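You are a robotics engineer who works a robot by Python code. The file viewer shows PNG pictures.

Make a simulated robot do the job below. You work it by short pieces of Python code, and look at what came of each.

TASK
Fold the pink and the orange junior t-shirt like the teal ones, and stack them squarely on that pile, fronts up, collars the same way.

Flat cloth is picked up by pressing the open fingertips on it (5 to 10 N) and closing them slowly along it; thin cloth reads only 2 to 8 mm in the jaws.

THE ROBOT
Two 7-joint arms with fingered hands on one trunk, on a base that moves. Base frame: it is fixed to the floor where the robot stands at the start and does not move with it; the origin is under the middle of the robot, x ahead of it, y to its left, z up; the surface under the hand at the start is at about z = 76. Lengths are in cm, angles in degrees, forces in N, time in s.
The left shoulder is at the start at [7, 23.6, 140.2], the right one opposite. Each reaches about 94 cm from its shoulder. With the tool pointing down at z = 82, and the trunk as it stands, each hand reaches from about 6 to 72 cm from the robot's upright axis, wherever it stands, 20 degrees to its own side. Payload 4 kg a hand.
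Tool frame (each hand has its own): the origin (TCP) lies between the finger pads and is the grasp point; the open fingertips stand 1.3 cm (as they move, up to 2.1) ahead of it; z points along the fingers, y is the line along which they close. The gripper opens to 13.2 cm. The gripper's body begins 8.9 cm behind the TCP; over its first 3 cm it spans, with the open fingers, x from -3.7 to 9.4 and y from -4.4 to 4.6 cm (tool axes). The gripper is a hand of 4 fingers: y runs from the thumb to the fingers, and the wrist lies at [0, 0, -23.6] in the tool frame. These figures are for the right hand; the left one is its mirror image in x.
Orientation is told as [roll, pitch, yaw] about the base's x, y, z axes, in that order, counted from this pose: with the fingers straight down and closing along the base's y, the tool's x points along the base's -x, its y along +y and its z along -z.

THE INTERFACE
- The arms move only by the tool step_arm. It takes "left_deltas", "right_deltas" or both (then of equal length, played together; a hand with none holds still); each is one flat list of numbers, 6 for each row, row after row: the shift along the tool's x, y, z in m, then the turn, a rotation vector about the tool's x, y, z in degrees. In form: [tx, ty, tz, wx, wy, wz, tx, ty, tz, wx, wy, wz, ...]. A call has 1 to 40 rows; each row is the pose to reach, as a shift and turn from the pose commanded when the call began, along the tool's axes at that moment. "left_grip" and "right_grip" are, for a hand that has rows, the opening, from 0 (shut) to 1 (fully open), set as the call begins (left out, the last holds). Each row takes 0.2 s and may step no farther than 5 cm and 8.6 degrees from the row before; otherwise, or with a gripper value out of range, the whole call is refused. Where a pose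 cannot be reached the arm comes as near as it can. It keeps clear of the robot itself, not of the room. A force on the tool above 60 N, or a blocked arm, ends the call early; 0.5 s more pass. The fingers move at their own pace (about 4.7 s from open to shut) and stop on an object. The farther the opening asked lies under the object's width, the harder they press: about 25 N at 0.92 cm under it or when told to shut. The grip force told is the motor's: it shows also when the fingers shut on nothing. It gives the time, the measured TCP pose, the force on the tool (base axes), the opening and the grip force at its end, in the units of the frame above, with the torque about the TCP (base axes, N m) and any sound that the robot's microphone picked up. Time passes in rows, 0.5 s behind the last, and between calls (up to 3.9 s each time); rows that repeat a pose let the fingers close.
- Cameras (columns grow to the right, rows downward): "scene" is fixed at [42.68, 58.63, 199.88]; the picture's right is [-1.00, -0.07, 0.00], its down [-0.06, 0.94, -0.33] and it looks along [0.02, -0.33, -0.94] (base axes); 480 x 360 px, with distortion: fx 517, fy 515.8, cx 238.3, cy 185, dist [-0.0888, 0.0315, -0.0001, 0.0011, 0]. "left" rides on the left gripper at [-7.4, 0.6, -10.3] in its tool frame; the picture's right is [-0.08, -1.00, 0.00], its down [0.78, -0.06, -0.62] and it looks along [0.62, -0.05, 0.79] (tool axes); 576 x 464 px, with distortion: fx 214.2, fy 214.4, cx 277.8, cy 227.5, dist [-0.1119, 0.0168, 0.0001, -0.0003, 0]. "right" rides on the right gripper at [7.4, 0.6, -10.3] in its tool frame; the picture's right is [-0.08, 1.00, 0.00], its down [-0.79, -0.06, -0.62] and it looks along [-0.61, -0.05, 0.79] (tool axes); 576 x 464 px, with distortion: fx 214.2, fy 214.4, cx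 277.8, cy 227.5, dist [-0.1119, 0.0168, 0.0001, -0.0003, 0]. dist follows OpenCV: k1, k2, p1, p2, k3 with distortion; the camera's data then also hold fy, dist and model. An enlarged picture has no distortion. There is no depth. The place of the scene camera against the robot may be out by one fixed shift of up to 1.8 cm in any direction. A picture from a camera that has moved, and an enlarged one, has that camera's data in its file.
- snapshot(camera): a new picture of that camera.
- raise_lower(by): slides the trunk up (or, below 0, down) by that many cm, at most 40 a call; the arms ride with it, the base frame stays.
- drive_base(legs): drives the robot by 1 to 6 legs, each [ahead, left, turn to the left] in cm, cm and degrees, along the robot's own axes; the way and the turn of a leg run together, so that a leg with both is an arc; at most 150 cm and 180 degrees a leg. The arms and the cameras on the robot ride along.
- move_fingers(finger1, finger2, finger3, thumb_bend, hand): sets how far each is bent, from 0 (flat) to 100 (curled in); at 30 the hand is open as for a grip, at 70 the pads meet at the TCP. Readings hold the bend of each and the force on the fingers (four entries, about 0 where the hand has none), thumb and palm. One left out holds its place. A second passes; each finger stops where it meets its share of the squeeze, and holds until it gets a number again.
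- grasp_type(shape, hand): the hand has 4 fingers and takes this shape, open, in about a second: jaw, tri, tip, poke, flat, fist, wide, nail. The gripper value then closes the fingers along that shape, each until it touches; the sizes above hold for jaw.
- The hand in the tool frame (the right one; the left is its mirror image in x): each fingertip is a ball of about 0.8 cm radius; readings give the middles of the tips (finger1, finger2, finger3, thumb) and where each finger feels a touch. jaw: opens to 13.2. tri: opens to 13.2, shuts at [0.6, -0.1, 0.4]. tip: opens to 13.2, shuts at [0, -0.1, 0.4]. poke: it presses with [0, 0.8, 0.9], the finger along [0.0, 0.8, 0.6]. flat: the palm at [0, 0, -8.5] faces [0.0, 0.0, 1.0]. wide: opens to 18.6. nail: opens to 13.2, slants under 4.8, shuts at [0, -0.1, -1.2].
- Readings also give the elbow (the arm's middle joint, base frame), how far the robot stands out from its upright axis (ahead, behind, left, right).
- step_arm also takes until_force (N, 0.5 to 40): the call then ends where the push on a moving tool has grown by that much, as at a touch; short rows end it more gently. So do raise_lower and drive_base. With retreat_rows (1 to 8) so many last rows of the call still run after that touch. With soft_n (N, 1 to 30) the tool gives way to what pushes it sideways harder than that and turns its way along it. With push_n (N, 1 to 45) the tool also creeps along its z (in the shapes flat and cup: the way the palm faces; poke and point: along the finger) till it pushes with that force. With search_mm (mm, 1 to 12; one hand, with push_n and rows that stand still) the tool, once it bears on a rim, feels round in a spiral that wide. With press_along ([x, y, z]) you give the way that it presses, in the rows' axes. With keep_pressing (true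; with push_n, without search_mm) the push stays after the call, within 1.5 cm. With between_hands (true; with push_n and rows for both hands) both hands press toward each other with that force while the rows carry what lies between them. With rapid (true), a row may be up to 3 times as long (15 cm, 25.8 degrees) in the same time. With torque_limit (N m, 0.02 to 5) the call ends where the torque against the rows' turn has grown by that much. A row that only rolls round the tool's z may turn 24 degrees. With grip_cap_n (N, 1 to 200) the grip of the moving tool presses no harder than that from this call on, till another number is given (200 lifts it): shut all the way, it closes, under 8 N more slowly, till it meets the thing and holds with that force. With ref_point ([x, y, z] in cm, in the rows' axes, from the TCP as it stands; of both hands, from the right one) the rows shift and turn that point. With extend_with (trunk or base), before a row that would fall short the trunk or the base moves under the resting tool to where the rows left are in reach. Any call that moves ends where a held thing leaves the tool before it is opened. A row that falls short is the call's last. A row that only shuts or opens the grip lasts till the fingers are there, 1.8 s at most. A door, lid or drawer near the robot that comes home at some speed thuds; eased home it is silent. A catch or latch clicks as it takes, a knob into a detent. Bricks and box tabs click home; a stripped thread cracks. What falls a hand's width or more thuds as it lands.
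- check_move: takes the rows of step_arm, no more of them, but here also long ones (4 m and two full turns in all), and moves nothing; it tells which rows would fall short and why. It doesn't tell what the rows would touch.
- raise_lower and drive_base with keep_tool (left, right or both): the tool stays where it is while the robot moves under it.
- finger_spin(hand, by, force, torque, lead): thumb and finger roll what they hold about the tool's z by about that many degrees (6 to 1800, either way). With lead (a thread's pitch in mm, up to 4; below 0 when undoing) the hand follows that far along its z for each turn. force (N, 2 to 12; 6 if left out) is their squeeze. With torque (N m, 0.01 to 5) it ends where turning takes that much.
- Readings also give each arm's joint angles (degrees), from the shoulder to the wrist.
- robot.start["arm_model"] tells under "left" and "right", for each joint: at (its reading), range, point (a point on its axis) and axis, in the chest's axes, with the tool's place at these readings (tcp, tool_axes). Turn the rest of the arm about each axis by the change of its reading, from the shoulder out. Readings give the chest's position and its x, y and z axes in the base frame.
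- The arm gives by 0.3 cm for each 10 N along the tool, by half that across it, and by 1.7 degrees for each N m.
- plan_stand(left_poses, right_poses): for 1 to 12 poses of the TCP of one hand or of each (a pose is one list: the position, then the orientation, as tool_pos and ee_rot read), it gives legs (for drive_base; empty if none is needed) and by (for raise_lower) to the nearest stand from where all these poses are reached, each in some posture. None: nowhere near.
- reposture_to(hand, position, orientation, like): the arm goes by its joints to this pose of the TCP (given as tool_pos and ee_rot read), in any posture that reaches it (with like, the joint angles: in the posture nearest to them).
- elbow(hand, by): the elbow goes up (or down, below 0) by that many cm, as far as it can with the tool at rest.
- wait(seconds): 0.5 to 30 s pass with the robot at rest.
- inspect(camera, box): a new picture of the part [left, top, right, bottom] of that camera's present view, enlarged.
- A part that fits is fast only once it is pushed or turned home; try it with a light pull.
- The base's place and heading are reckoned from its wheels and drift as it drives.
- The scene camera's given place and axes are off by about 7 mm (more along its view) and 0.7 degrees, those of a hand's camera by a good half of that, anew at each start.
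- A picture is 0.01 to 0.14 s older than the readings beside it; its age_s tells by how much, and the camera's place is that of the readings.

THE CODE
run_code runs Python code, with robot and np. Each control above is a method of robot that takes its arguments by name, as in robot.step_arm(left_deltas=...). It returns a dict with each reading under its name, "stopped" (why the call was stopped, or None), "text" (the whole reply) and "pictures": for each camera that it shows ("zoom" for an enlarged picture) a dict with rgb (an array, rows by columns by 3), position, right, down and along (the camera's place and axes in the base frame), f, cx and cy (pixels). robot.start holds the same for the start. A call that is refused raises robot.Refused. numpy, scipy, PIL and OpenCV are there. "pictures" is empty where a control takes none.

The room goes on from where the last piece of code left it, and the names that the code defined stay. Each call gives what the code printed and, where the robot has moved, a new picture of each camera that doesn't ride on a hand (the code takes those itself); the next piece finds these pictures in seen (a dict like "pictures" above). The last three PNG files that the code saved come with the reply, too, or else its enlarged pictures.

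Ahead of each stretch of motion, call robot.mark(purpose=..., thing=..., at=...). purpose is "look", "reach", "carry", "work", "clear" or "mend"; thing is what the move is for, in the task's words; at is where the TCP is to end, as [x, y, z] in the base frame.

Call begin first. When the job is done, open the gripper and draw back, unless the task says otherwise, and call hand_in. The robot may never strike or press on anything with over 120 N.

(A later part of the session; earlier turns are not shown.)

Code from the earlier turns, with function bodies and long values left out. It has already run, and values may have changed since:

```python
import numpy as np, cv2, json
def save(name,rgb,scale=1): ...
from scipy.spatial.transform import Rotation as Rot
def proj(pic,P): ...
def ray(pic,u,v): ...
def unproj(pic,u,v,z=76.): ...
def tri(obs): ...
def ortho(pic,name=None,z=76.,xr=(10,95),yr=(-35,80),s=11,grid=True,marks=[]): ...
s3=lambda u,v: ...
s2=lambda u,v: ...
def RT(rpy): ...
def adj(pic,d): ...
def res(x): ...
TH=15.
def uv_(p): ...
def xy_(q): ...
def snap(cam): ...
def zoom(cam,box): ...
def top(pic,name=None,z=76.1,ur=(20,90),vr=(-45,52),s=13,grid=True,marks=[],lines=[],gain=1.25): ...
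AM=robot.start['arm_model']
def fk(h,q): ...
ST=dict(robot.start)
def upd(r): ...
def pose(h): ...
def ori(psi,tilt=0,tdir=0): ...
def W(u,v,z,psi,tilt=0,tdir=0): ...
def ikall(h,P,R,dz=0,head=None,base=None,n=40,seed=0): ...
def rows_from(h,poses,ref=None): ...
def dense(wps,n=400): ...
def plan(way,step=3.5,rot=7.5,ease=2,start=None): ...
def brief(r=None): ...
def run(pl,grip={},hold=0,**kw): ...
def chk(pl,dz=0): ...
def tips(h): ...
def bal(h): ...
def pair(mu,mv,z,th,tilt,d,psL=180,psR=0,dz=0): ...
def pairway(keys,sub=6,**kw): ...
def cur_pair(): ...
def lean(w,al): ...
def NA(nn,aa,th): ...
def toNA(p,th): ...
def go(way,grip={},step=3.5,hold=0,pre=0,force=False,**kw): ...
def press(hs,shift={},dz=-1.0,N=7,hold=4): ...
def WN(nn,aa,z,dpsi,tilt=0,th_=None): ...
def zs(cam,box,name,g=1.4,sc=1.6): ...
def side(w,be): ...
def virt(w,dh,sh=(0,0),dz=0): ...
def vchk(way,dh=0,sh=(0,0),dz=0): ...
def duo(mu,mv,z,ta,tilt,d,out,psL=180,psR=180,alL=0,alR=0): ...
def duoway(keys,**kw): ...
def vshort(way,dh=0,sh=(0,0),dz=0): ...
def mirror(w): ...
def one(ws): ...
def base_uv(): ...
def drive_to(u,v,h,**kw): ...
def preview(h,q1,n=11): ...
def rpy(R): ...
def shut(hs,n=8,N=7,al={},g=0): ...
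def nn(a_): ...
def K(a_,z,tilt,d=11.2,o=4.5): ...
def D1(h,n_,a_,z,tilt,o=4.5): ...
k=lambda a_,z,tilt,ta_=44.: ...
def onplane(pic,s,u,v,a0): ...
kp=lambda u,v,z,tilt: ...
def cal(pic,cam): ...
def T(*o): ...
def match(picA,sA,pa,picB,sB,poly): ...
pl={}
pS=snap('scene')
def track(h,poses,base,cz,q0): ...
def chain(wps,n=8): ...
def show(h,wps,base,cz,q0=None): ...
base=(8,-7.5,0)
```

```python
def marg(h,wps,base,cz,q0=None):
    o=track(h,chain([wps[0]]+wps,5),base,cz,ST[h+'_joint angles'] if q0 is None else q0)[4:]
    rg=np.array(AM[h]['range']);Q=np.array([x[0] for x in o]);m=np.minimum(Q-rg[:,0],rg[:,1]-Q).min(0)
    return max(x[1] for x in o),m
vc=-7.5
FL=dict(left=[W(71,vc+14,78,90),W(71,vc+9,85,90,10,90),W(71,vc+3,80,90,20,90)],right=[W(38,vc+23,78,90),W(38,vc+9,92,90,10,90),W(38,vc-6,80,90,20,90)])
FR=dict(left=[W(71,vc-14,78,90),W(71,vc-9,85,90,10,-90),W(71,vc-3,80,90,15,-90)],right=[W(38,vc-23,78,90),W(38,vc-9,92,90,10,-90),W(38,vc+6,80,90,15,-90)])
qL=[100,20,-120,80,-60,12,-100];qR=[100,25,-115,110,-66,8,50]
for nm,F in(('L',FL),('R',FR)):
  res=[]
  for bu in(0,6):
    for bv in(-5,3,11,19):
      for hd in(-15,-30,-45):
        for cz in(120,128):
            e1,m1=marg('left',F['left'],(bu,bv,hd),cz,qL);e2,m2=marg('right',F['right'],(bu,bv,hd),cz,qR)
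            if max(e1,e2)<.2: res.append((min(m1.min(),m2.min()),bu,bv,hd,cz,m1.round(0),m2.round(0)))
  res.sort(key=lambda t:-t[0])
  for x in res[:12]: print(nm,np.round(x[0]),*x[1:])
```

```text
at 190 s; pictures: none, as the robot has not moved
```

```python
for base,cz in(((6,19,-45),120),((6,11,-30),120),((6,3,-45),120),((6,-5,-30),120)):
    print(base,cz)
    for F in(FL,FR):
        show('left',F['left'],base,cz,qL);show('right',F['right'],base,cz,qR)
```

```text
(6, 19, -45) 120
  left [  95.   51. -118.   86.  -66.    5.  -99.] err 0.0 elb [ 62.  31. 121.]
  left [ 103.   33. -125.   74.  -76.   17.  -97.] err 0.0 elb [ 61.  21. 125.]
  left [  89.    4. -141.   32.  -81.   37. -110.] err 0.0 elb [ 52.   6. 117.]
  right [  76.  -23. -101.   88.  -84.  -12.   70.] err 3.2 elb [ 27. -12. 112.]
  right [104.   1. -99. 109. -69.  15.  64.] err 0.0 elb [ 20. -25. 128.]
  right [  93.   18. -113.   94.  -57.   18.   33.] err 0.0 elb [ 13. -33. 120.]
  left [  86.   -6. -147.   18.  -33.   63.  -70.] err 13.5 elb [ 48.   3. 115.]
  left [  95.   22. -114.   54.  -64.   18.  -98.] err 0.0 elb [ 58.  14. 122.]
  left [  91.   37. -112.   73.  -55.    9.  -97.] err 0.0 elb [ 62.  23. 119.]
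  right [  94.   18. -118.   81.  -64.    8.   19.] err 0.0 elb [ 12. -33. 121.]
  right [ 115.    6. -114.  106.  -72.   12.   52.] err 0.0 elb [ 16. -26. 134.]
  right [ 102.  -21. -118.   99.  -71.    2.   73.] err 0.0 elb [ 27. -14. 125.]
(6, 11, -30) 120
  left [  94.   38. -119.   81.  -65.    7. -106.] err 0.0 elb [ 59.  29. 121.]
  left [ 102.   21. -125.   70.  -75.   19. -103.] err 0.0 elb [ 57.  19. 125.]
  left [  87.  -10. -147.   25.  -80.   43. -116.] err 1.1 elb [ 49.   4. 116.]
  right [  77.  -23. -101.   88.  -84.  -12.   84.] err 2.7 elb [ 34. -14. 112.]
  right [104.   6. -97. 119. -68.  10.  85.] err 0.0 elb [ 29. -31. 128.]
  right [  91.   32. -112.  114.  -55.    6.   50.] err 0.0 elb [ 19. -43. 119.]
  left [  86.  -17. -147.   19.  -30.   64.  -71.] err 15.3 elb [ 46.   1. 115.]
  left [  96.    9. -118.   52.  -62.   23. -101.] err 0.0 elb [ 55.  12. 122.]
  left [  92.   24. -115.   69.  -53.   14. -101.] err 0.0 elb [ 58.  21. 120.]
  right [  96.   37. -118.  106.  -65.   -2.   38.] err 0.0 elb [ 16. -44. 121.]
  right [ 118.   13. -114.  122.  -71.   12.   75.] err 0.0 elb [ 25. -33. 135.]
  right [ 103.  -19. -118.  106.  -71.    5.   92.] err 0.0 elb [ 34. -17. 126.]
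(6, 3, -45) 120
  left [  97.   76. -119.   99.  -68.   -2. -112.] err 0.0 elb [ 59.  30. 120.]
  left [ 109.   60. -125.   96.  -81.    5. -101.] err 0.0 elb [ 61.  21. 125.]
  left [ 100.   38. -130.   79.  -78.   12.  -98.] err 0.0 elb [ 62.   8. 123.]
  right [  67.  -23. -104.   75.  -84.  -17.   79.] err 23.8 elb [ 26. -27. 108.]
  right [104. -21. -93. 101. -69.  13.  80.] err 0.0 elb [ 27. -30. 127.]
  right [  90.    4. -109.  103.  -55.    8.   53.] err 0.0 elb [ 19. -43. 119.]
  left [  92.   30. -118.   66.  -66.   13.  -97.] err 0.0 elb [ 60.   3. 120.]
  left [ 100.   51. -114.   88.  -64.    8.  -96.] err 0.0 elb [ 62.  15. 123.]
  left [  95.   63. -116.   95.  -54.    4. -102.] err 0.0 elb [ 61.  22. 121.]
  right [  95.    8. -117.   98.  -63.    2.   44.] err 0.0 elb [ 17. -45. 122.]
  right [ 117.  -13. -106.  107.  -72.   16.   73.] err 0.0 elb [ 23. -33. 134.]
  right [  89.  -23. -108.   86.  -84.   -3.   80.] err 12.7 elb [ 27. -29. 119.]
(6, -5, -30) 120
  left [  96.   61. -119.   92.  -66.    2. -119.] err 0.0 elb [ 55.  27. 121.]
  left [ 106.   46. -124.   90.  -77.    8. -109.] err 0.0 elb [ 57.  19. 126.]
  left [  98.   26. -130.   74.  -77.   13. -105.] err 0.0 elb [ 58.   6. 123.]
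  right [  68.  -23. -102.   67.  -84.  -16.   86.] err 25.7 elb [ 33. -29. 108.]
  right [104. -20. -93. 103. -69.  10.  95.] err 0.0 elb [ 34. -32. 127.]
  right [  89.   10. -110.  114.  -53.   -2.   71.] err 0.0 elb [ 29. -49. 118.]
  left [  92.   18. -119.   61.  -66.   15. -104.] err 0.0 elb [ 57.   1. 120.]
  left [  99.   38. -113.   83.  -63.   11. -103.] err 0.0 elb [ 58.  13. 123.]
  left [  94.   50. -115.   89.  -54.    8. -109.] err 0.0 elb [ 57.  20. 121.]
  right [  95.   17. -117.  114.  -65.   -6.   64.] err 0.0 elb [ 26. -53. 121.]
  right [ 118.  -11. -105.  114.  -71.   18.   93.] err 0.0 elb [ 31. -36. 135.]
  right [  89.  -23. -108.   83.  -84.    2.   92.] err 12.7 elb [ 35. -31. 119.]
at 190 s; pictures: none, as the robot has not moved
```

```python
def LP(mu,mv,z,th,tilt,d=26.0): return pair(mu,mv,z,th,tilt,d,psL=180,psR=180)
def sim(keys,base,cz,q=None,f=LP):
    o={}
    for h in('left','right'):
        o[h]=show(h,[f(*k)[h] for k in keys],base,cz,None if q is None else q[h])
    return o
print(base_uv())
q=sim([(56,-.6,124.5,0,42),(53,6,124,-40,30),(49,11,122,-75,15),(49,3,113,-88,8),(49,-8,103,-90,0)],(1.1,9.7,4.8),135)
print('alt: base first')
q=sim([(49,13,122,-90,15),(49,3,113,-90,8),(49,-8,103,-90,0),(49,-20,91,-90,0)],(0,15,-25),135)
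print('end')
for b,cz in(((5,-5,-45),125),((5,-8,-30),122),((5,-10,-20),120)):
    print(b);sim([(49,-8,103,-90,0),(49,-22,89,-90,-5),(49,-34,79,-90,-12)],b,cz,q)
```

```text
[1.1  9.73 4.8 ]
  left [ 136.    9. -111.  117.  -67.   -6.   13.] err 0.0 elb [ 31.  38. 159.]
  left [ 129.   26. -117.  102.  -48.   16.  -51.] err 0.0 elb [ 31.  48. 155.]
  left [ 128.   10. -123.   80.  -52.   43.  -91.] err 0.0 elb [ 34.  39. 155.]
  left [ 116.  -12. -124.   60.  -57.   44. -104.] err 0.0 elb [ 38.  26. 148.]
  left [ 103.  -23. -147.   33.  -35.   61.  -84.] err 14.2 elb [ 39.  21. 140.]
  right [ 145.   57. -123.  137.  -73.  -11.  -10.] err 0.0 elb [ 26. -40. 151.]
  right [ 153.   16. -119.  135.  -73.   25.   58.] err 0.0 elb [ 28. -19. 165.]
  right [ 145.    6. -108.  123.  -67.   44.  100.] err 0.0 elb [ 31. -13. 163.]
  right [ 134.   17. -115.  135.  -61.   27.  116.] err 0.0 elb [ 36. -19. 158.]
  right [ 118.   44. -125.  144.  -66.    0.   99.] err 0.0 elb [ 36. -34. 146.]
alt: base first
  left [ 132.   45. -122.   97.  -70.   32. -102.] err 0.0 elb [ 45.  45. 151.]
  left [ 117.   27. -119.   86.  -67.   26.  -96.] err 0.0 elb [ 49.  33. 148.]
  left [ 102.   -0. -124.   53.  -69.   30. -100.] err 0.0 elb [ 46.  16. 141.]
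  left [  83.  -23. -147.   12.   -6.   70.  -47.] err 21.6 elb [ 38.   6. 128.]
  right [ 146.  -22. -102.   94.  -68.   50.   88.] err 0.0 elb [ 19.  -3. 161.]
  right [ 131.   -5. -110.  113.  -61.   29.   90.] err 0.0 elb [ 23. -16. 157.]
  right [ 118.   14. -124.  118.  -55.   12.   75.] err 0.0 elb [ 22. -28. 149.]
  right [  97.   29. -125.  106.  -58.   -2.   49.] err 0.0 elb [ 19. -36. 137.]
end
(5, -5, -45)
  left [ 141.   67. -135.  120.  -84.   17.  -88.] err 0.0 elb [ 57.  20. 136.]
  left [ 106.   40. -124.   98.  -70.   10.  -80.] err 0.0 elb [ 60.   1. 131.]
  left [  88.    9. -126.   52.  -72.   20.  -91.] err 0.0 elb [ 53. -16. 122.]
  right [128. -23. -94. 103. -62.  29.  88.] err 0.7 elb [ 22. -33. 144.]
  right [ 108.   -8. -116.  109.  -53.   10.   71.] err 0.0 elb [ 22. -45. 134.]
  right [  94.    8. -124.   97.  -48.    9.   43.] err 0.0 elb [ 16. -53. 126.]
(5, -8, -30)
  left [ 134.   46. -129.  111.  -75.   26.  -92.] err 0.0 elb [ 52.  19. 139.]
  left [ 108.   21. -123.   89.  -69.   18.  -85.] err 0.0 elb [ 56.   1. 131.]
  left [  87.  -15. -137.   32.  -73.   34. -100.] err 0.0 elb [ 46. -17. 118.]
  right [126. -15. -91. 108. -67.  29.  99.] err 0.0 elb [ 28. -35. 141.]
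  right [ 110.    5. -113.  122.  -57.    7.   85.] err 0.0 elb [ 28. -49. 133.]
  right [  97.   26. -123.  115.  -50.    0.   55.] err 0.0 elb [ 21. -60. 124.]
(5, -10, -20)
  left [ 132.   33. -127.  103.  -72.   31.  -97.] err 0.0 elb [ 48.  17. 139.]
  left [ 109.    9. -123.   81.  -69.   23.  -90.] err 0.0 elb [ 52.   1. 130.]
  left [  91.  -23. -147.   31.  -58.   55.  -90.] err 4.7 elb [ 44. -16. 118.]
  right [128.  -9. -91. 112. -67.  32. 107.] err 0.0 elb [ 31. -36. 141.]
  right [ 112.   12. -111.  129.  -59.    7.   95.] err 0.0 elb [ 32. -50. 132.]
  right [  98.   37. -123.  125.  -52.   -4.   62.] err 0.0 elb [ 24. -63. 123.]
at 190 s; pictures: none, as the robot has not moved
```

```python
for z in(15,22,30):
    print(z,[np.round(uv_(unproj(pS,x/2,y/2,z))[:2]-base_uv()[:2],0).tolist() for x,y in[(668,338),(755,313),(800,330),(905,478),(862,560),(735,595)]])
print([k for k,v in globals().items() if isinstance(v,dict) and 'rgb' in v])
print(robot.start['stands out'])
for c in('left','right'):
    save('st_'+c+'.png',np.clip(robot.start['pictures'][c]['rgb']*1.4,0,255).astype(np.uint8),1.6) if c in robot.start['pictures'] else None
zs('scene',[310,130,480,320],'zb.png',2.0,1.6)['f']
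```

```text
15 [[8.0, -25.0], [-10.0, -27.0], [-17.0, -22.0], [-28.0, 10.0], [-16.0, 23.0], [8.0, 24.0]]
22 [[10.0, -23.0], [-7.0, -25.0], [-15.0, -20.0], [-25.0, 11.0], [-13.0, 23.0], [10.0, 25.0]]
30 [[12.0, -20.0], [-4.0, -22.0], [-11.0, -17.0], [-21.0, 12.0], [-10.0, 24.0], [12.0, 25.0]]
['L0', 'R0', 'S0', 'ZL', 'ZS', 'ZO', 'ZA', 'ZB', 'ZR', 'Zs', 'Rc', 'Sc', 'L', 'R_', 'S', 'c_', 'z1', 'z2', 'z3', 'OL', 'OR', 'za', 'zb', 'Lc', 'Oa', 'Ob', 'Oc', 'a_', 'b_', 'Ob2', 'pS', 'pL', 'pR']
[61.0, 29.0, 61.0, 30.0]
at 190 s; pictures: st_left.png, st_right.png, zb.png
```

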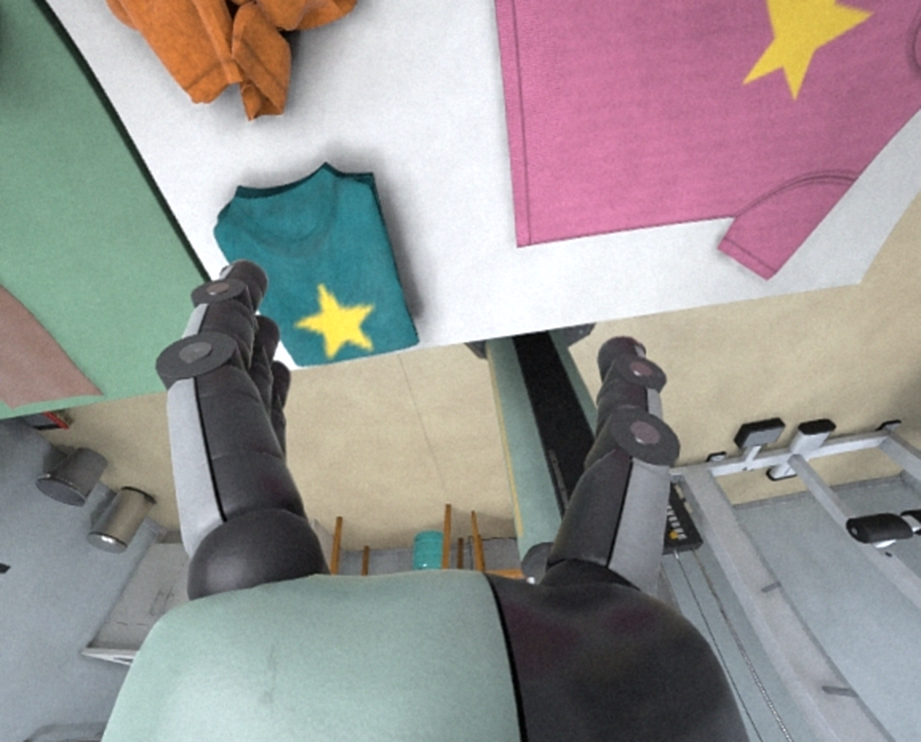

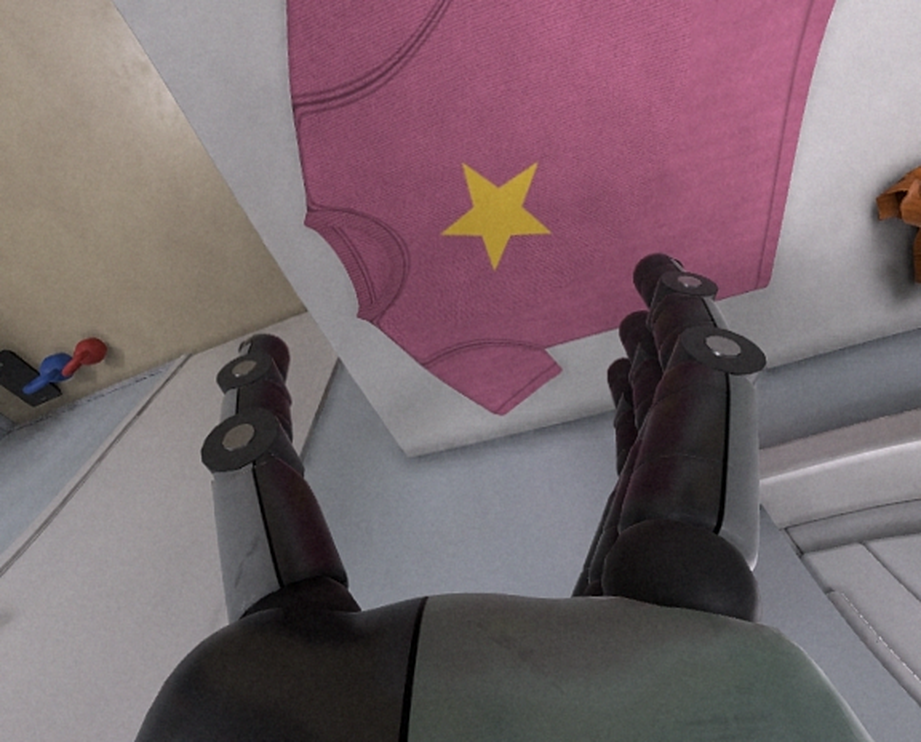

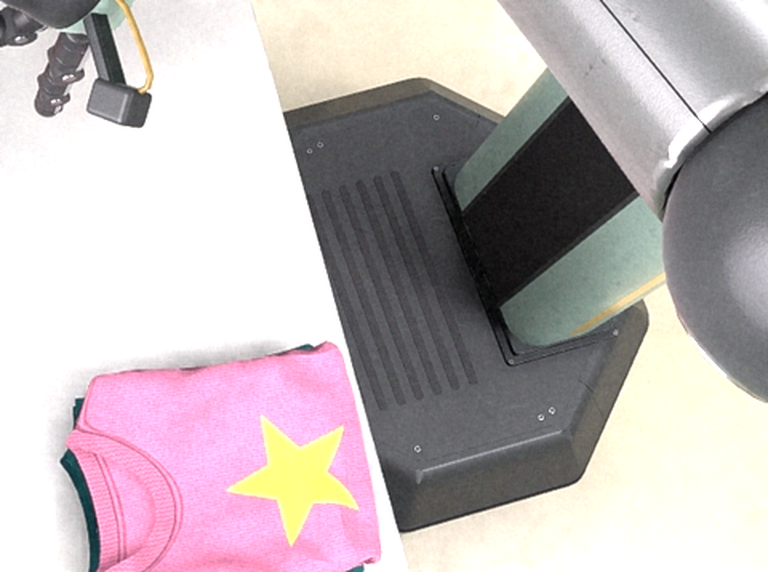

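```python
def LPway(keys): return pairway(keys,psL=180,psR=180)
cp=cur_pair();print(np.round(cp,1))
robot.mark(purpose='carry',thing='orange t-shirt',at=list(xy_([49,12,123.5])))
r=go(LPway([cp,[53,7,124.5,-42,30,26.0],[49,12.5,123.5,-84,14,26.0]]),step=3.0)
pS=snap('scene');pL=snap('left');pR=snap('right')
z2=zs('scene',[60,90,360,315],'S.png',1.3,1.3);save('L.png',np.clip(pL['rgb']*1.3,0,255).astype(np.uint8),1.6);save('R.png',np.clip(pR['rgb']*1.3,0,255).astype(np.uint8),1.6)
```

```text
[ 56.   -0.6 124.5   0.3  42.2  26.5]
left uvz [ 61.9  14.  123.5] psi 96 z-axis [ 0.02 -0.24 -0.97] F [-2.6, -0.7, -0.6] w 0.36 gf 25.1 ff [0.0, 0.1, 0.0, 0.1, 0.1, 0.0] 
    q [130.5, 6.7, -126.7, 76.4, -50.7, 50.0, -99.5] elb [ 34.  38. 156.]
right uvz [ 36.06  11.07 123.51] psi 96 z-axis [ 0.03 -0.25 -0.97] F [2.2, 0.6, -0.8] w 0.0 gf 25.1 ff [0.1, 0.1, 0.1, 0.0, 0.0, 0.0] 
    q [144.0, 2.8, -104.1, 116.3, -70.8, 48.2, 106.8] elb [ 31. -10. 163.]
t 192.8 stopped None base [-1.45, 9.68, 19.8] chest z 134.8
at 194 s; pictures: scene, S.png, L.png, R.png
```

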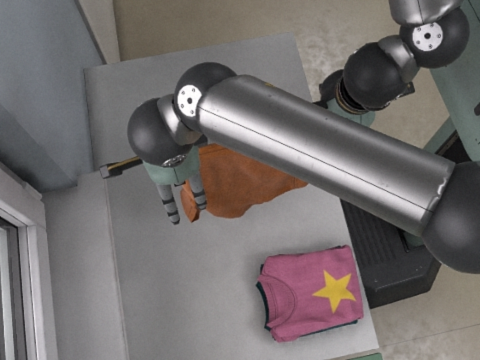

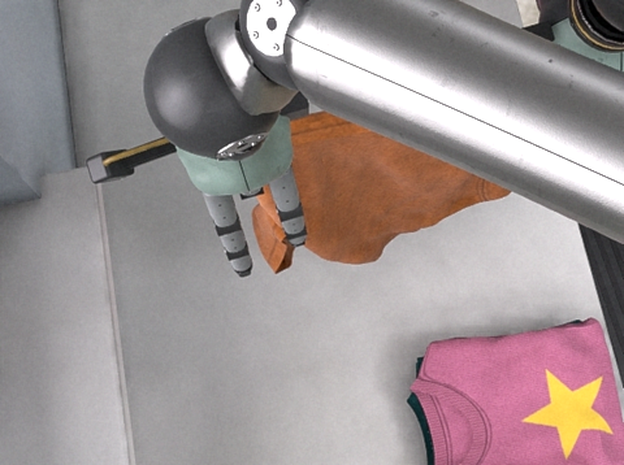

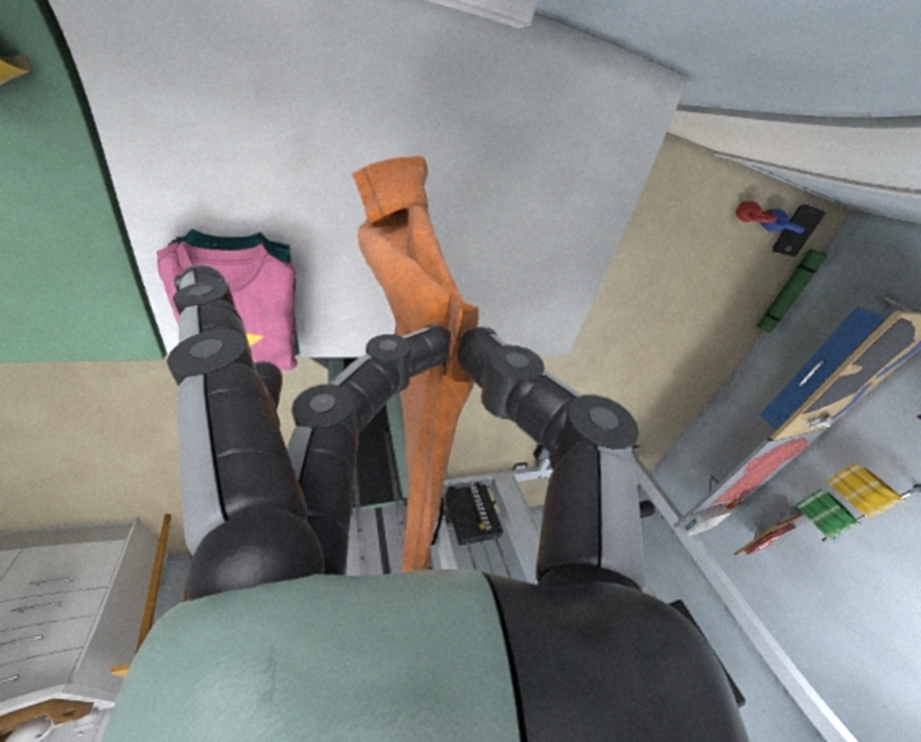

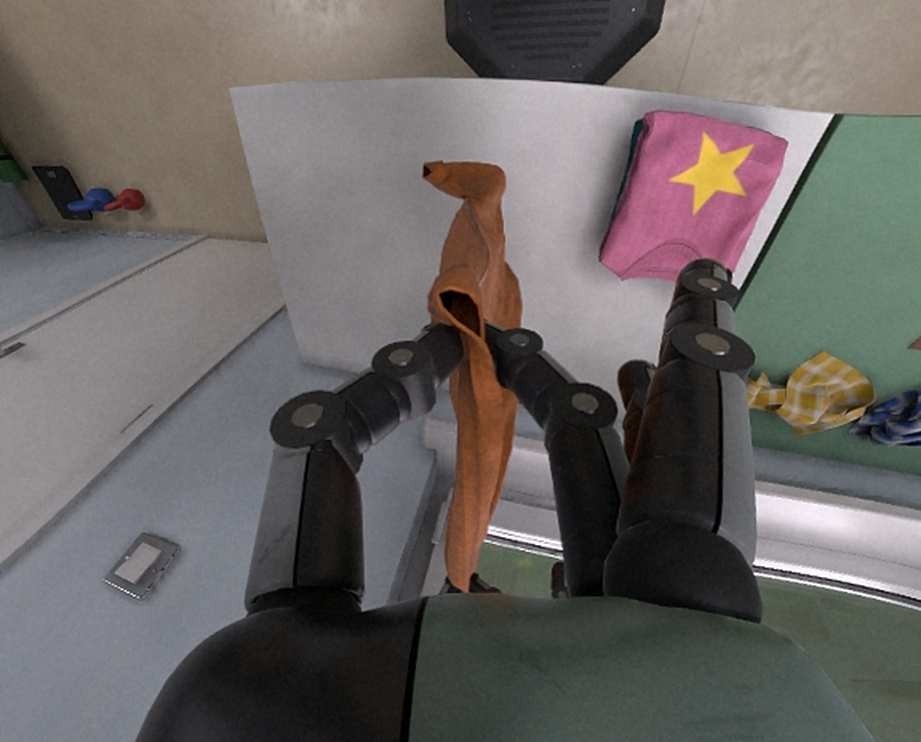

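```python
for nm,(x,y) in dict(cuff=(428,170),bend=(500,172),armpit=(468,198),shoulder=(503,205)).items():
    print(nm,[uv_(unproj(pR,x/1.6,y/1.6,z)).round(1).tolist() for z in(84,89,94,99)])
for x,y in[(240,88),(450,77),(600,87),(830,113)]: print('edge',uv_(unproj(pR,x/1.6,y/1.6,75.7)))
for x,y in[(572,352),(682,75),(300,356)]: print('edgeL',uv_(unproj(pL,x/1.6,y/1.6,75.7)))
for x,y in[(232,88),(301,362)]: print('edgeR',uv_(unproj(pR,x/1.6,y/1.6,75.7)))
zs('right',[240,80,350,200],'z3.png',1.5,1.4);zs('left',[200,85,310,215],'z1.png',1.5,1.4);0
```

```text
cuff [[36.8, -1.3, 84.0], [35.9, 0.2, 89.0], [35.1, 1.7, 94.0], [34.2, 3.1, 99.0]]
bend [[36.3, 8.5, 84.0], [35.5, 9.0, 89.0], [34.7, 9.5, 94.0], [33.9, 10.0, 99.0]]
armpit [[40.0, 4.5, 84.0], [38.8, 5.4, 89.0], [37.6, 6.3, 94.0], [36.4, 7.2, 99.0]]
shoulder [[40.5, 9.4, 84.0], [39.3, 9.8, 89.0], [38.0, 10.2, 94.0], [36.8, 10.6, 99.0]]
edge [ 26.2  -36.57  75.7 ]
edge [25.6  -0.59 75.7 ]
edge [25.69 19.72 75.7 ]
edge [25.31 48.65 75.7 ]
edgeL [ 27.42 -39.13  75.7 ]
edgeL [ 85.83 -36.57  75.7 ]
edgeL [26.27 24.62 75.7 ]
edgeR [ 26.11 -38.24  75.7 ]
edgeR [ 86.09 -39.12  75.7 ]
at 197 s; pictures: z3.png, z1.png
```

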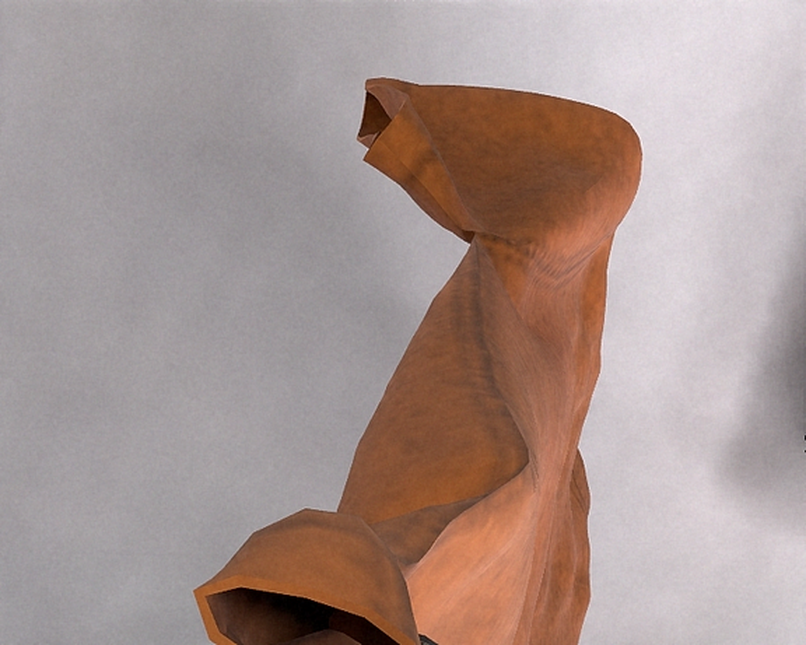

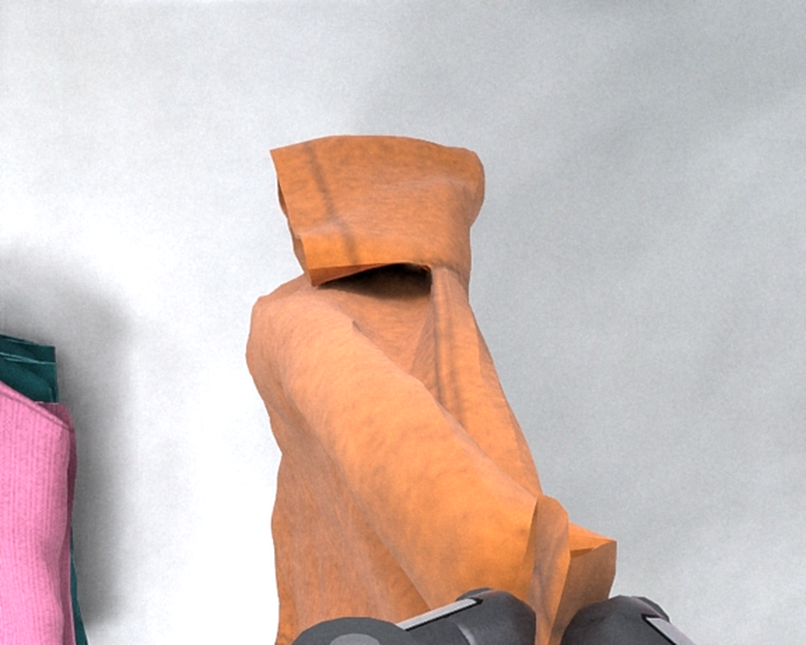

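```python
print([uv_(unproj(pL,x/1.6,y/1.6,z)).round(1).tolist() for x,y,z in[(420,158,88),(355,172,88),(412,208,97),(360,235,84)]])
cp=cur_pair()
robot.mark(purpose='carry',thing='orange t-shirt',at=list(xy_([48.5,-2,106.5])))
r=go(LPway([cp,[44.5,11.5,120,-88,10,25.8],[44.5,8,115.5,-90,6,25.8],[47.5,3,110.5,-90,3,25.8],[48.5,-2,106.5,-90,0,25.8]]),step=1.8)
pS=snap('scene');pL=snap('left');pR=snap('right')
z2=zs('scene',[60,60,360,285],'S.png',1.3,1.3);save('L.png',np.clip(pL['rgb']*1.3,0,255).astype(np.uint8),1.6);save('R.png',np.clip(pR['rgb']*1.3,0,255).astype(np.uint8),1.6)
```

```text
[[65.0, 8.3, 88.0], [62.5, 15.8, 88.0], [61.0, 10.3, 97.0], [53.7, 14.5, 84.0]]
left hand would fall short: row 15, 16, 17 (row 15: joint 2 at its end (1 is at the shoulder); short by 2.0 cm and 1.0 degrees; no clear posture reaches the last pose from here; it does with the base 0.0 cm ahead and -10.0 to the left; it does with the tool turned by [-14.0, -4.0, 0.0] degrees about the base axes; with extend_with the robot looks for a place from which the rows are in reach)
NOT MOVED
at 197 s; pictures: scene, S.png, L.png, R.png
```

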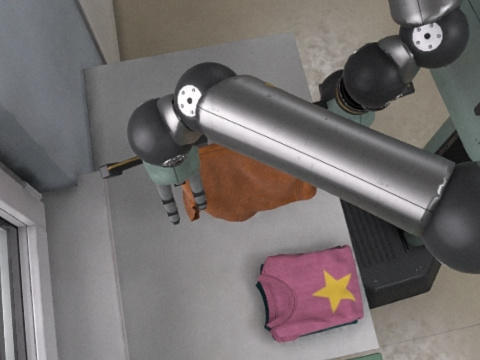

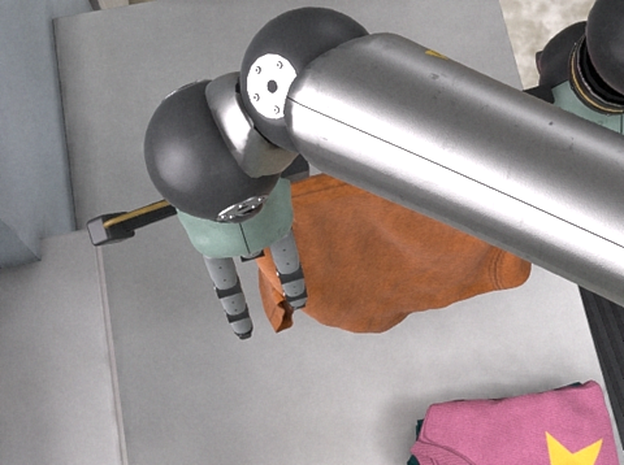

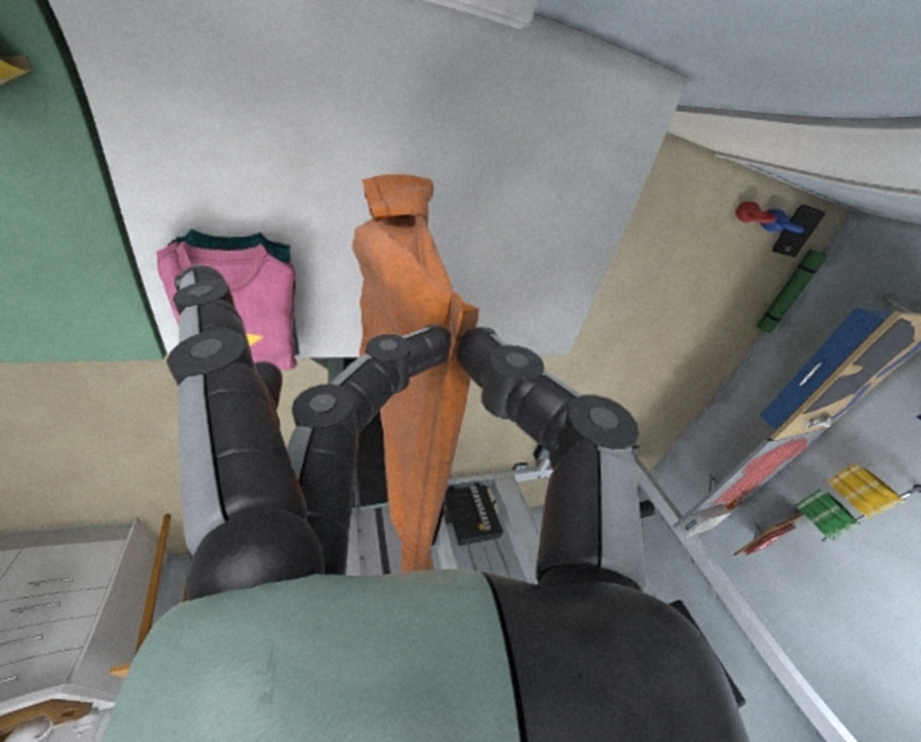

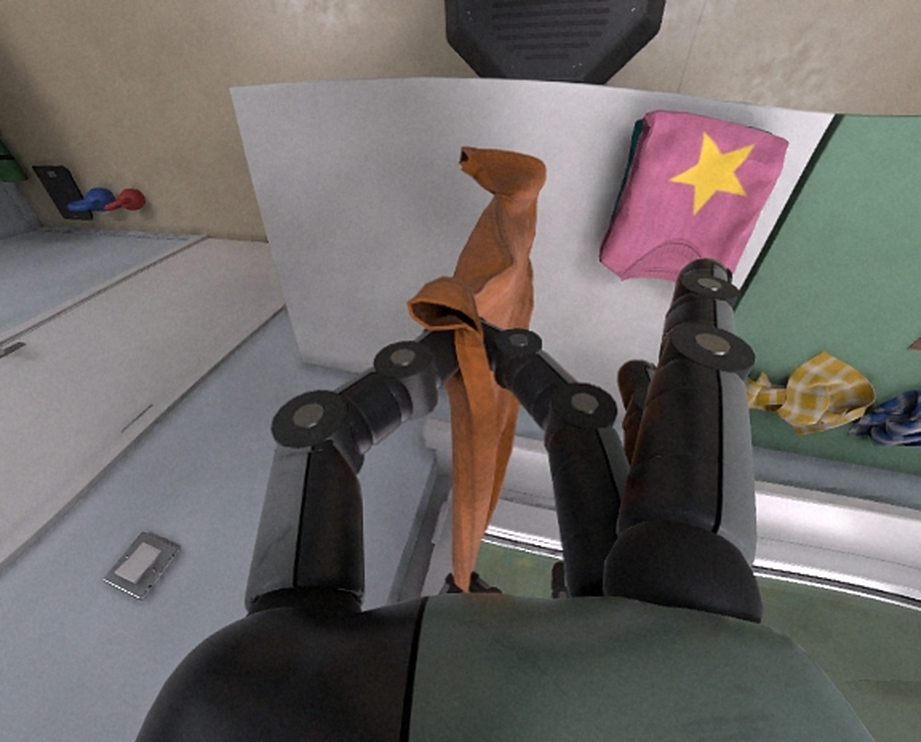

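```python
robot.mark(purpose='carry',thing='orange t-shirt',at=list(xy_([48,-1,107.5])))
r=go(LPway([cp,[45.5,12,120,-88,12,25.8],[45,8.5,115.5,-90,10,25.8],[47.3,3.5,111,-90,9,25.8],[48,-1,107.5,-90,8,25.8]]),step=1.8)
pS=snap('scene');pL=snap('left');pR=snap('right')
z2=zs('scene',[60,60,360,285],'S.png',1.3,1.3);save('L.png',np.clip(pL['rgb']*1.3,0,255).astype(np.uint8),1.6);save('R.png',np.clip(pR['rgb']*1.3,0,255).astype(np.uint8),1.6)
```

```text
left uvz [ 60.88  -1.11 107.55] psi 90 z-axis [-0.   -0.15 -0.99] F [-1.6, -0.4, 0.0] w 0.36 gf 25.0 ff [0.0, 0.0, 0.0, 0.0, 0.0, 0.1] 
    q [112.6, -17.7, -127.9, 58.8, -49.1, 42.2, -97.2] elb [ 38.  23. 145.]
right uvz [ 35.2   -1.12 107.47] psi 90 z-axis [ 0.   -0.14 -0.99] F [1.2, 0.7, -0.2] w 0.0 gf 24.8 ff [0.0, 0.1, 0.0, 0.1, 0.1, 0.1] 
    q [126.3, 21.2, -118.3, 140.9, -63.2, 15.0, 117.7] elb [ 39. -21. 153.]
t 201.6 stopped None base [-1.45, 9.68, 19.8] chest z 134.81
at 202 s; pictures: scene, S.png, L.png, R.png
```

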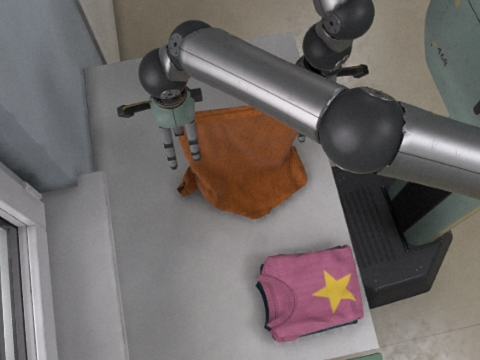

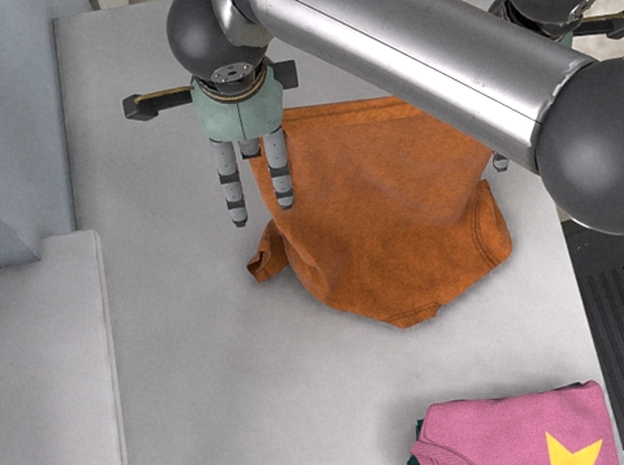

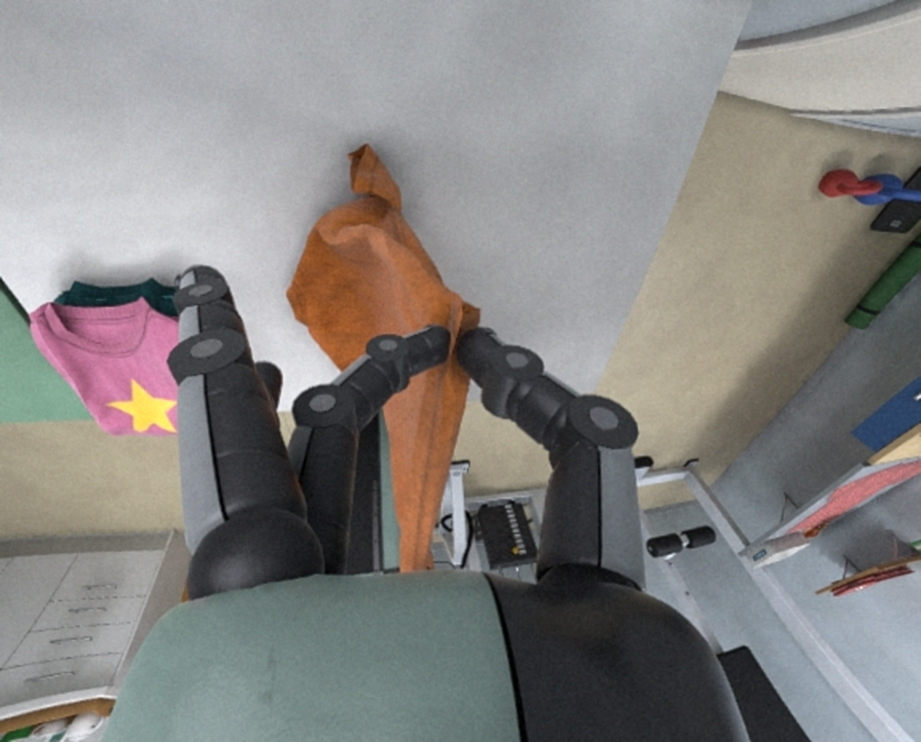

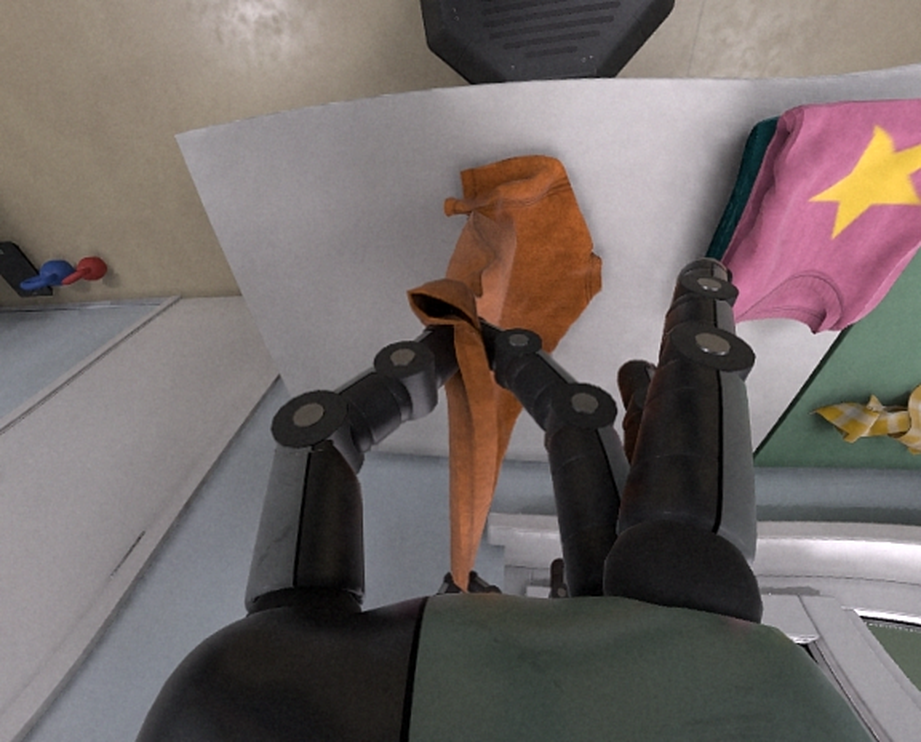

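```python
zs('right',[250,80,400,240],'z3.png',1.6,1.6);zs('left',[160,70,320,240],'z1.png',1.6,1.6);z2=zoom('scene',[165,110,325,230]);top(z2,'T.png',z=76.3,ur=(22,72),vr=(-20,22),s=18,gain=1.5);0
```

```text
at 202 s; pictures: z3.png, z1.png, T.png
```

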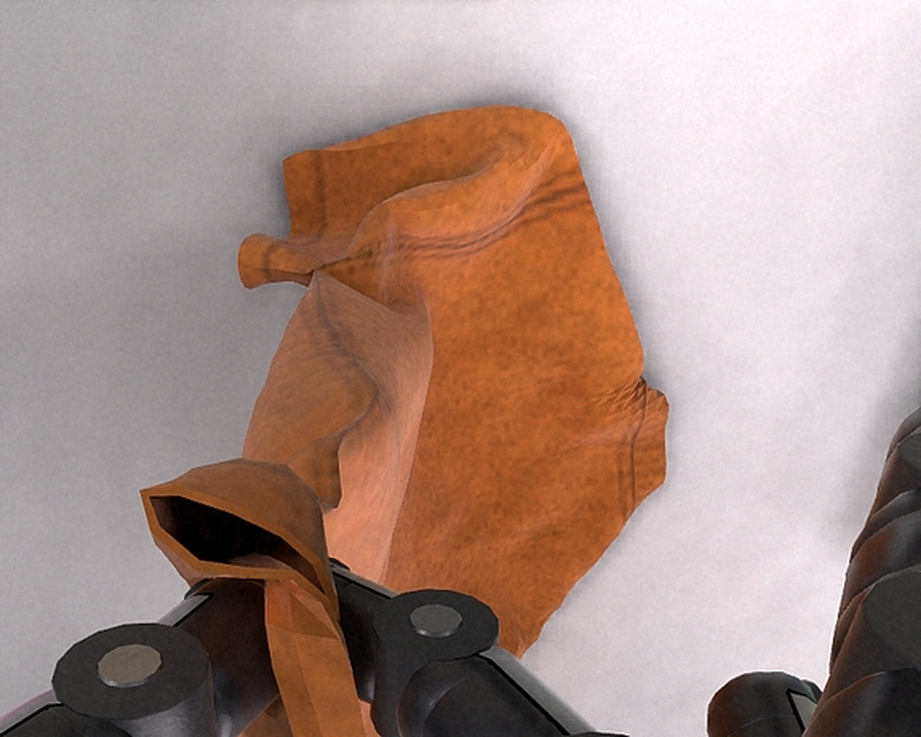

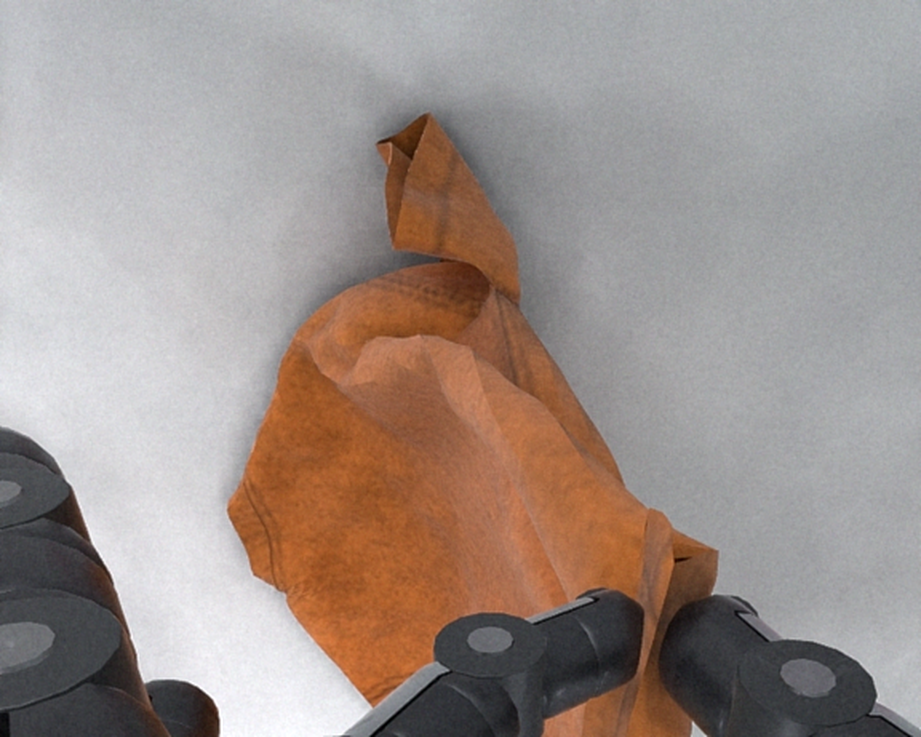

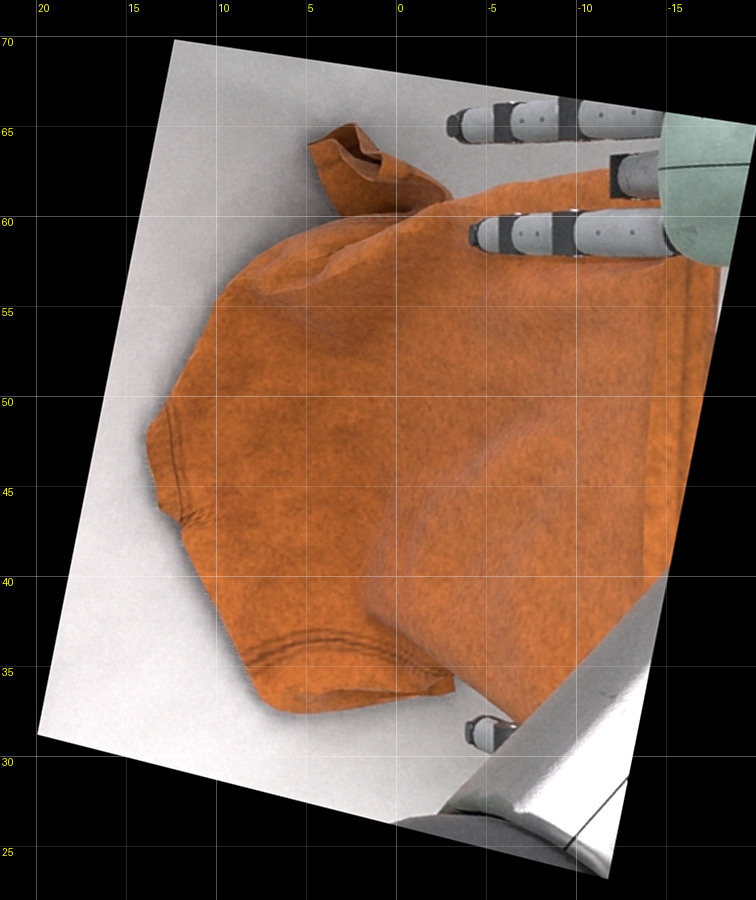

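```python
keys=[(48,-1.1,107.5,-90,8,25.8),(48.3,-12,98,-90,3,25.8),(48.5,-23,88,-90,0,25.8),(48.5,-33.5,79,-90,-4,25.8)]
res=[]
for bu in(2,4,6):
  for bv in(-7,-3,1,5):
    for hd in(-20,-28,-36,-44):
      for cz in(135,128):
        e1,m1=marg('left',[LP(*k)['left'] for k in keys],(bu,bv,hd),cz);e2,m2=marg('right',[LP(*k)['right'] for k in keys],(bu,bv,hd),cz)
        res.append((max(e1,e2)>.2,-min(m1.min(),m2.min()) if max(e1,e2)<=.2 else max(e1,e2),bu,bv,hd,cz,m1.round(0),m2.round(0)))
res.sort(key=lambda t:t[:2])
for x in res[:12]: print(x[0],np.round(x[1],1),*x[2:])
```

```text
False -0.2 6 1 -36 128 [34.  6.  3. 18.  8. 75. 78.] [34.  0. 18. 24. 22. 81. 73.]
False -0.0 6 5 -44 128 [31. 12.  5. 17.  4. 75. 81.] [33.  0. 18. 29. 23. 82. 81.]
True 0.4 6 -3 -28 128 [38.  1.  0. 21. 12. 73. 75.] [34.  0. 17. 20. 22. 80. 66.]
True 2.6 6 -7 -20 128 [41.  0.  0. 23. 14. 73. 71.] [35.  0. 16. 16. 21. 79. 59.]
True 4.0 6 1 -44 128 [21. 27. 12. 17.  0. 97. 81.] [24.  0. 19. 30. 23. 77. 75.]
True 4.1 6 -3 -36 128 [30. 21. 18. 20.  4. 96. 78.] [25.  0. 18. 26. 24. 76. 68.]
True 4.3 4 5 -44 128 [32. 12.  0. 19.  4. 67. 76.] [37.  0. 20. 34. 18. 82. 86.]
True 4.4 6 -7 -28 128 [34. 15. 20. 24.  8. 95. 75.] [27.  0. 17. 22. 23. 75. 62.]
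True 5.1 4 -3 -36 128 [31. 18. 18. 24.  4. 93. 74.] [28.  0. 20. 30. 18. 76. 73.]
True 5.1 4 -7 -28 128 [36. 12. 19. 28.  8. 92. 70.] [30.  0. 19. 26. 18. 75. 67.]
True 5.3 4 1 -44 128 [23. 25. 12. 22.  0. 93. 77.] [27.  0. 21. 35. 18. 77. 79.]
True 5.7 4 1 -36 128 [35.  7.  0. 19.  8. 66. 73.] [37.  0. 19. 28. 18. 82. 78.]
at 202 s; pictures: none, as the robot has not moved
```

```python
def HL(u,v,z,t,t2=0): # hem hold in layout A: t leans axis toward -v, t2 toward +u
    w=W(u,v,z,90,t,-90);return (w[0],Rot.from_rotvec(xy_([0,-1,0])*np.radians(t2)).as_matrix()@w[1])
A=dict(left=[HL(61,-6.5,103,24)],right=[HL(35.2,-6.5,103,-6)])
B=dict(left=[HL(61.1,-15,95.5,14),HL(61.3,-24,87.5,6,2),HL(61.4,-33.5,79,2,5)],right=[HL(35.3,-15,95.5,-9),HL(35.5,-24,87.5,-12),HL(35.6,-33.5,79,-15)])
print(uv_(B['left'][-1][1][:,2]))
print(vshort(A))
for b in((4,-6,-30),(4,-7,-26),(5,-6,-30),(5,-4,-34)):
    print(b)
    for h in A: show(h,A[h]+B[h],b,135)
```

```text
[ 0.09 -0.03 -1.  ]
right row 1 (row 1: joint 4 at its end (1 is at the shoulder); short by 3.9 cm and 8.0 degrees
(4, -6, -30)
  left [ 108.   71. -119.  117.  -54.    7. -105.] err 0.0 elb [ 50.  31. 138.]
  left [  97.   47. -118.  104.  -53.    1.  -95.] err 0.0 elb [ 56.  18. 137.]
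  left [  88.   23. -118.   81.  -55.    1.  -91.] err 0.0 elb [ 56.   4. 132.]
  left [  74.   -4. -121.   39.  -55.    7.  -99.] err 0.0 elb [ 48. -10. 124.]
  right [ 109.  -15. -105.  111.  -59.   10.   97.] err 0.0 elb [ 31. -36. 145.]
  right [ 100.   -2. -116.  115.  -53.   -0.   84.] err 0.0 elb [ 30. -44. 140.]
  right [  89.   13. -123.  110.  -48.   -6.   62.] err 0.0 elb [ 25. -52. 133.]
  right [  77.   26. -121.   96.  -45.   -3.   37.] err 0.0 elb [ 19. -57. 126.]
(4, -7, -26)
  left [ 108.   66. -119.  114.  -52.    8. -105.] err 0.0 elb [ 49.  31. 139.]
  left [  97.   42. -118.  101.  -52.    3.  -96.] err 0.0 elb [ 55.  18. 137.]
  left [  87.   19. -119.   78.  -55.    2.  -93.] err 0.0 elb [ 55.   3. 132.]
  left [  72.  -10. -123.   32.  -56.   10. -103.] err 0.0 elb [ 45. -11. 123.]
  right [ 110.  -13. -105.  113.  -58.    9.  101.] err 0.0 elb [ 33. -36. 146.]
  right [ 101.   -0. -118.  117.  -51.   -2.   88.] err 0.0 elb [ 32. -44. 140.]
  right [  89.   16. -123.  113.  -48.   -8.   65.] err 0.0 elb [ 27. -53. 133.]
  right [  76.   30. -121.   99.  -44.   -6.   39.] err 0.0 elb [ 20. -58. 126.]
(5, -6, -30)
  left [ 109.   72. -119.  119.  -54.    6. -104.] err 0.0 elb [ 50.  32. 138.]
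  left [  97.   47. -118.  106.  -53.   -0.  -93.] err 0.0 elb [ 57.  18. 137.]
  left [  88.   23. -118.   83.  -55.   -0.  -90.] err 0.0 elb [ 57.   4. 132.]
  left [  74.   -3. -121.   43.  -55.    5.  -97.] err 0.0 elb [ 49. -10. 124.]
  right [ 109.  -15. -104.  113.  -59.    9.   98.] err 0.0 elb [ 32. -36. 145.]
  right [ 100.   -1. -116.  117.  -53.   -1.   85.] err 0.0 elb [ 31. -44. 140.]
  right [  89.   14. -123.  112.  -48.   -7.   63.] err 0.0 elb [ 26. -53. 133.]
  right [  76.   27. -121.   97.  -45.   -4.   37.] err 0.0 elb [ 19. -57. 126.]
(5, -4, -34)
  left [ 109.   76. -119.  120.  -55.    4. -102.] err 0.0 elb [ 52.  32. 137.]
  left [  98.   51. -118.  107.  -53.   -1.  -91.] err 0.0 elb [ 58.  18. 137.]
  left [  88.   26. -118.   84.  -55.   -1.  -88.] err 0.0 elb [ 58.   4. 132.]
  left [  75.    0. -120.   43.  -55.    5.  -95.] err 0.0 elb [ 50.  -9. 124.]
  right [ 109.  -15. -104.  112.  -59.   10.   94.] err 0.0 elb [ 30. -35. 145.]
  right [ 100.   -2. -116.  115.  -53.    0.   80.] err 0.0 elb [ 28. -44. 140.]
  right [  90.   12. -123.  109.  -48.   -4.   58.] err 0.0 elb [ 23. -51. 133.]
  right [  77.   24. -121.   93.  -46.   -1.   33.] err 0.0 elb [ 17. -55. 126.]
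at 202 s; pictures: scene
```

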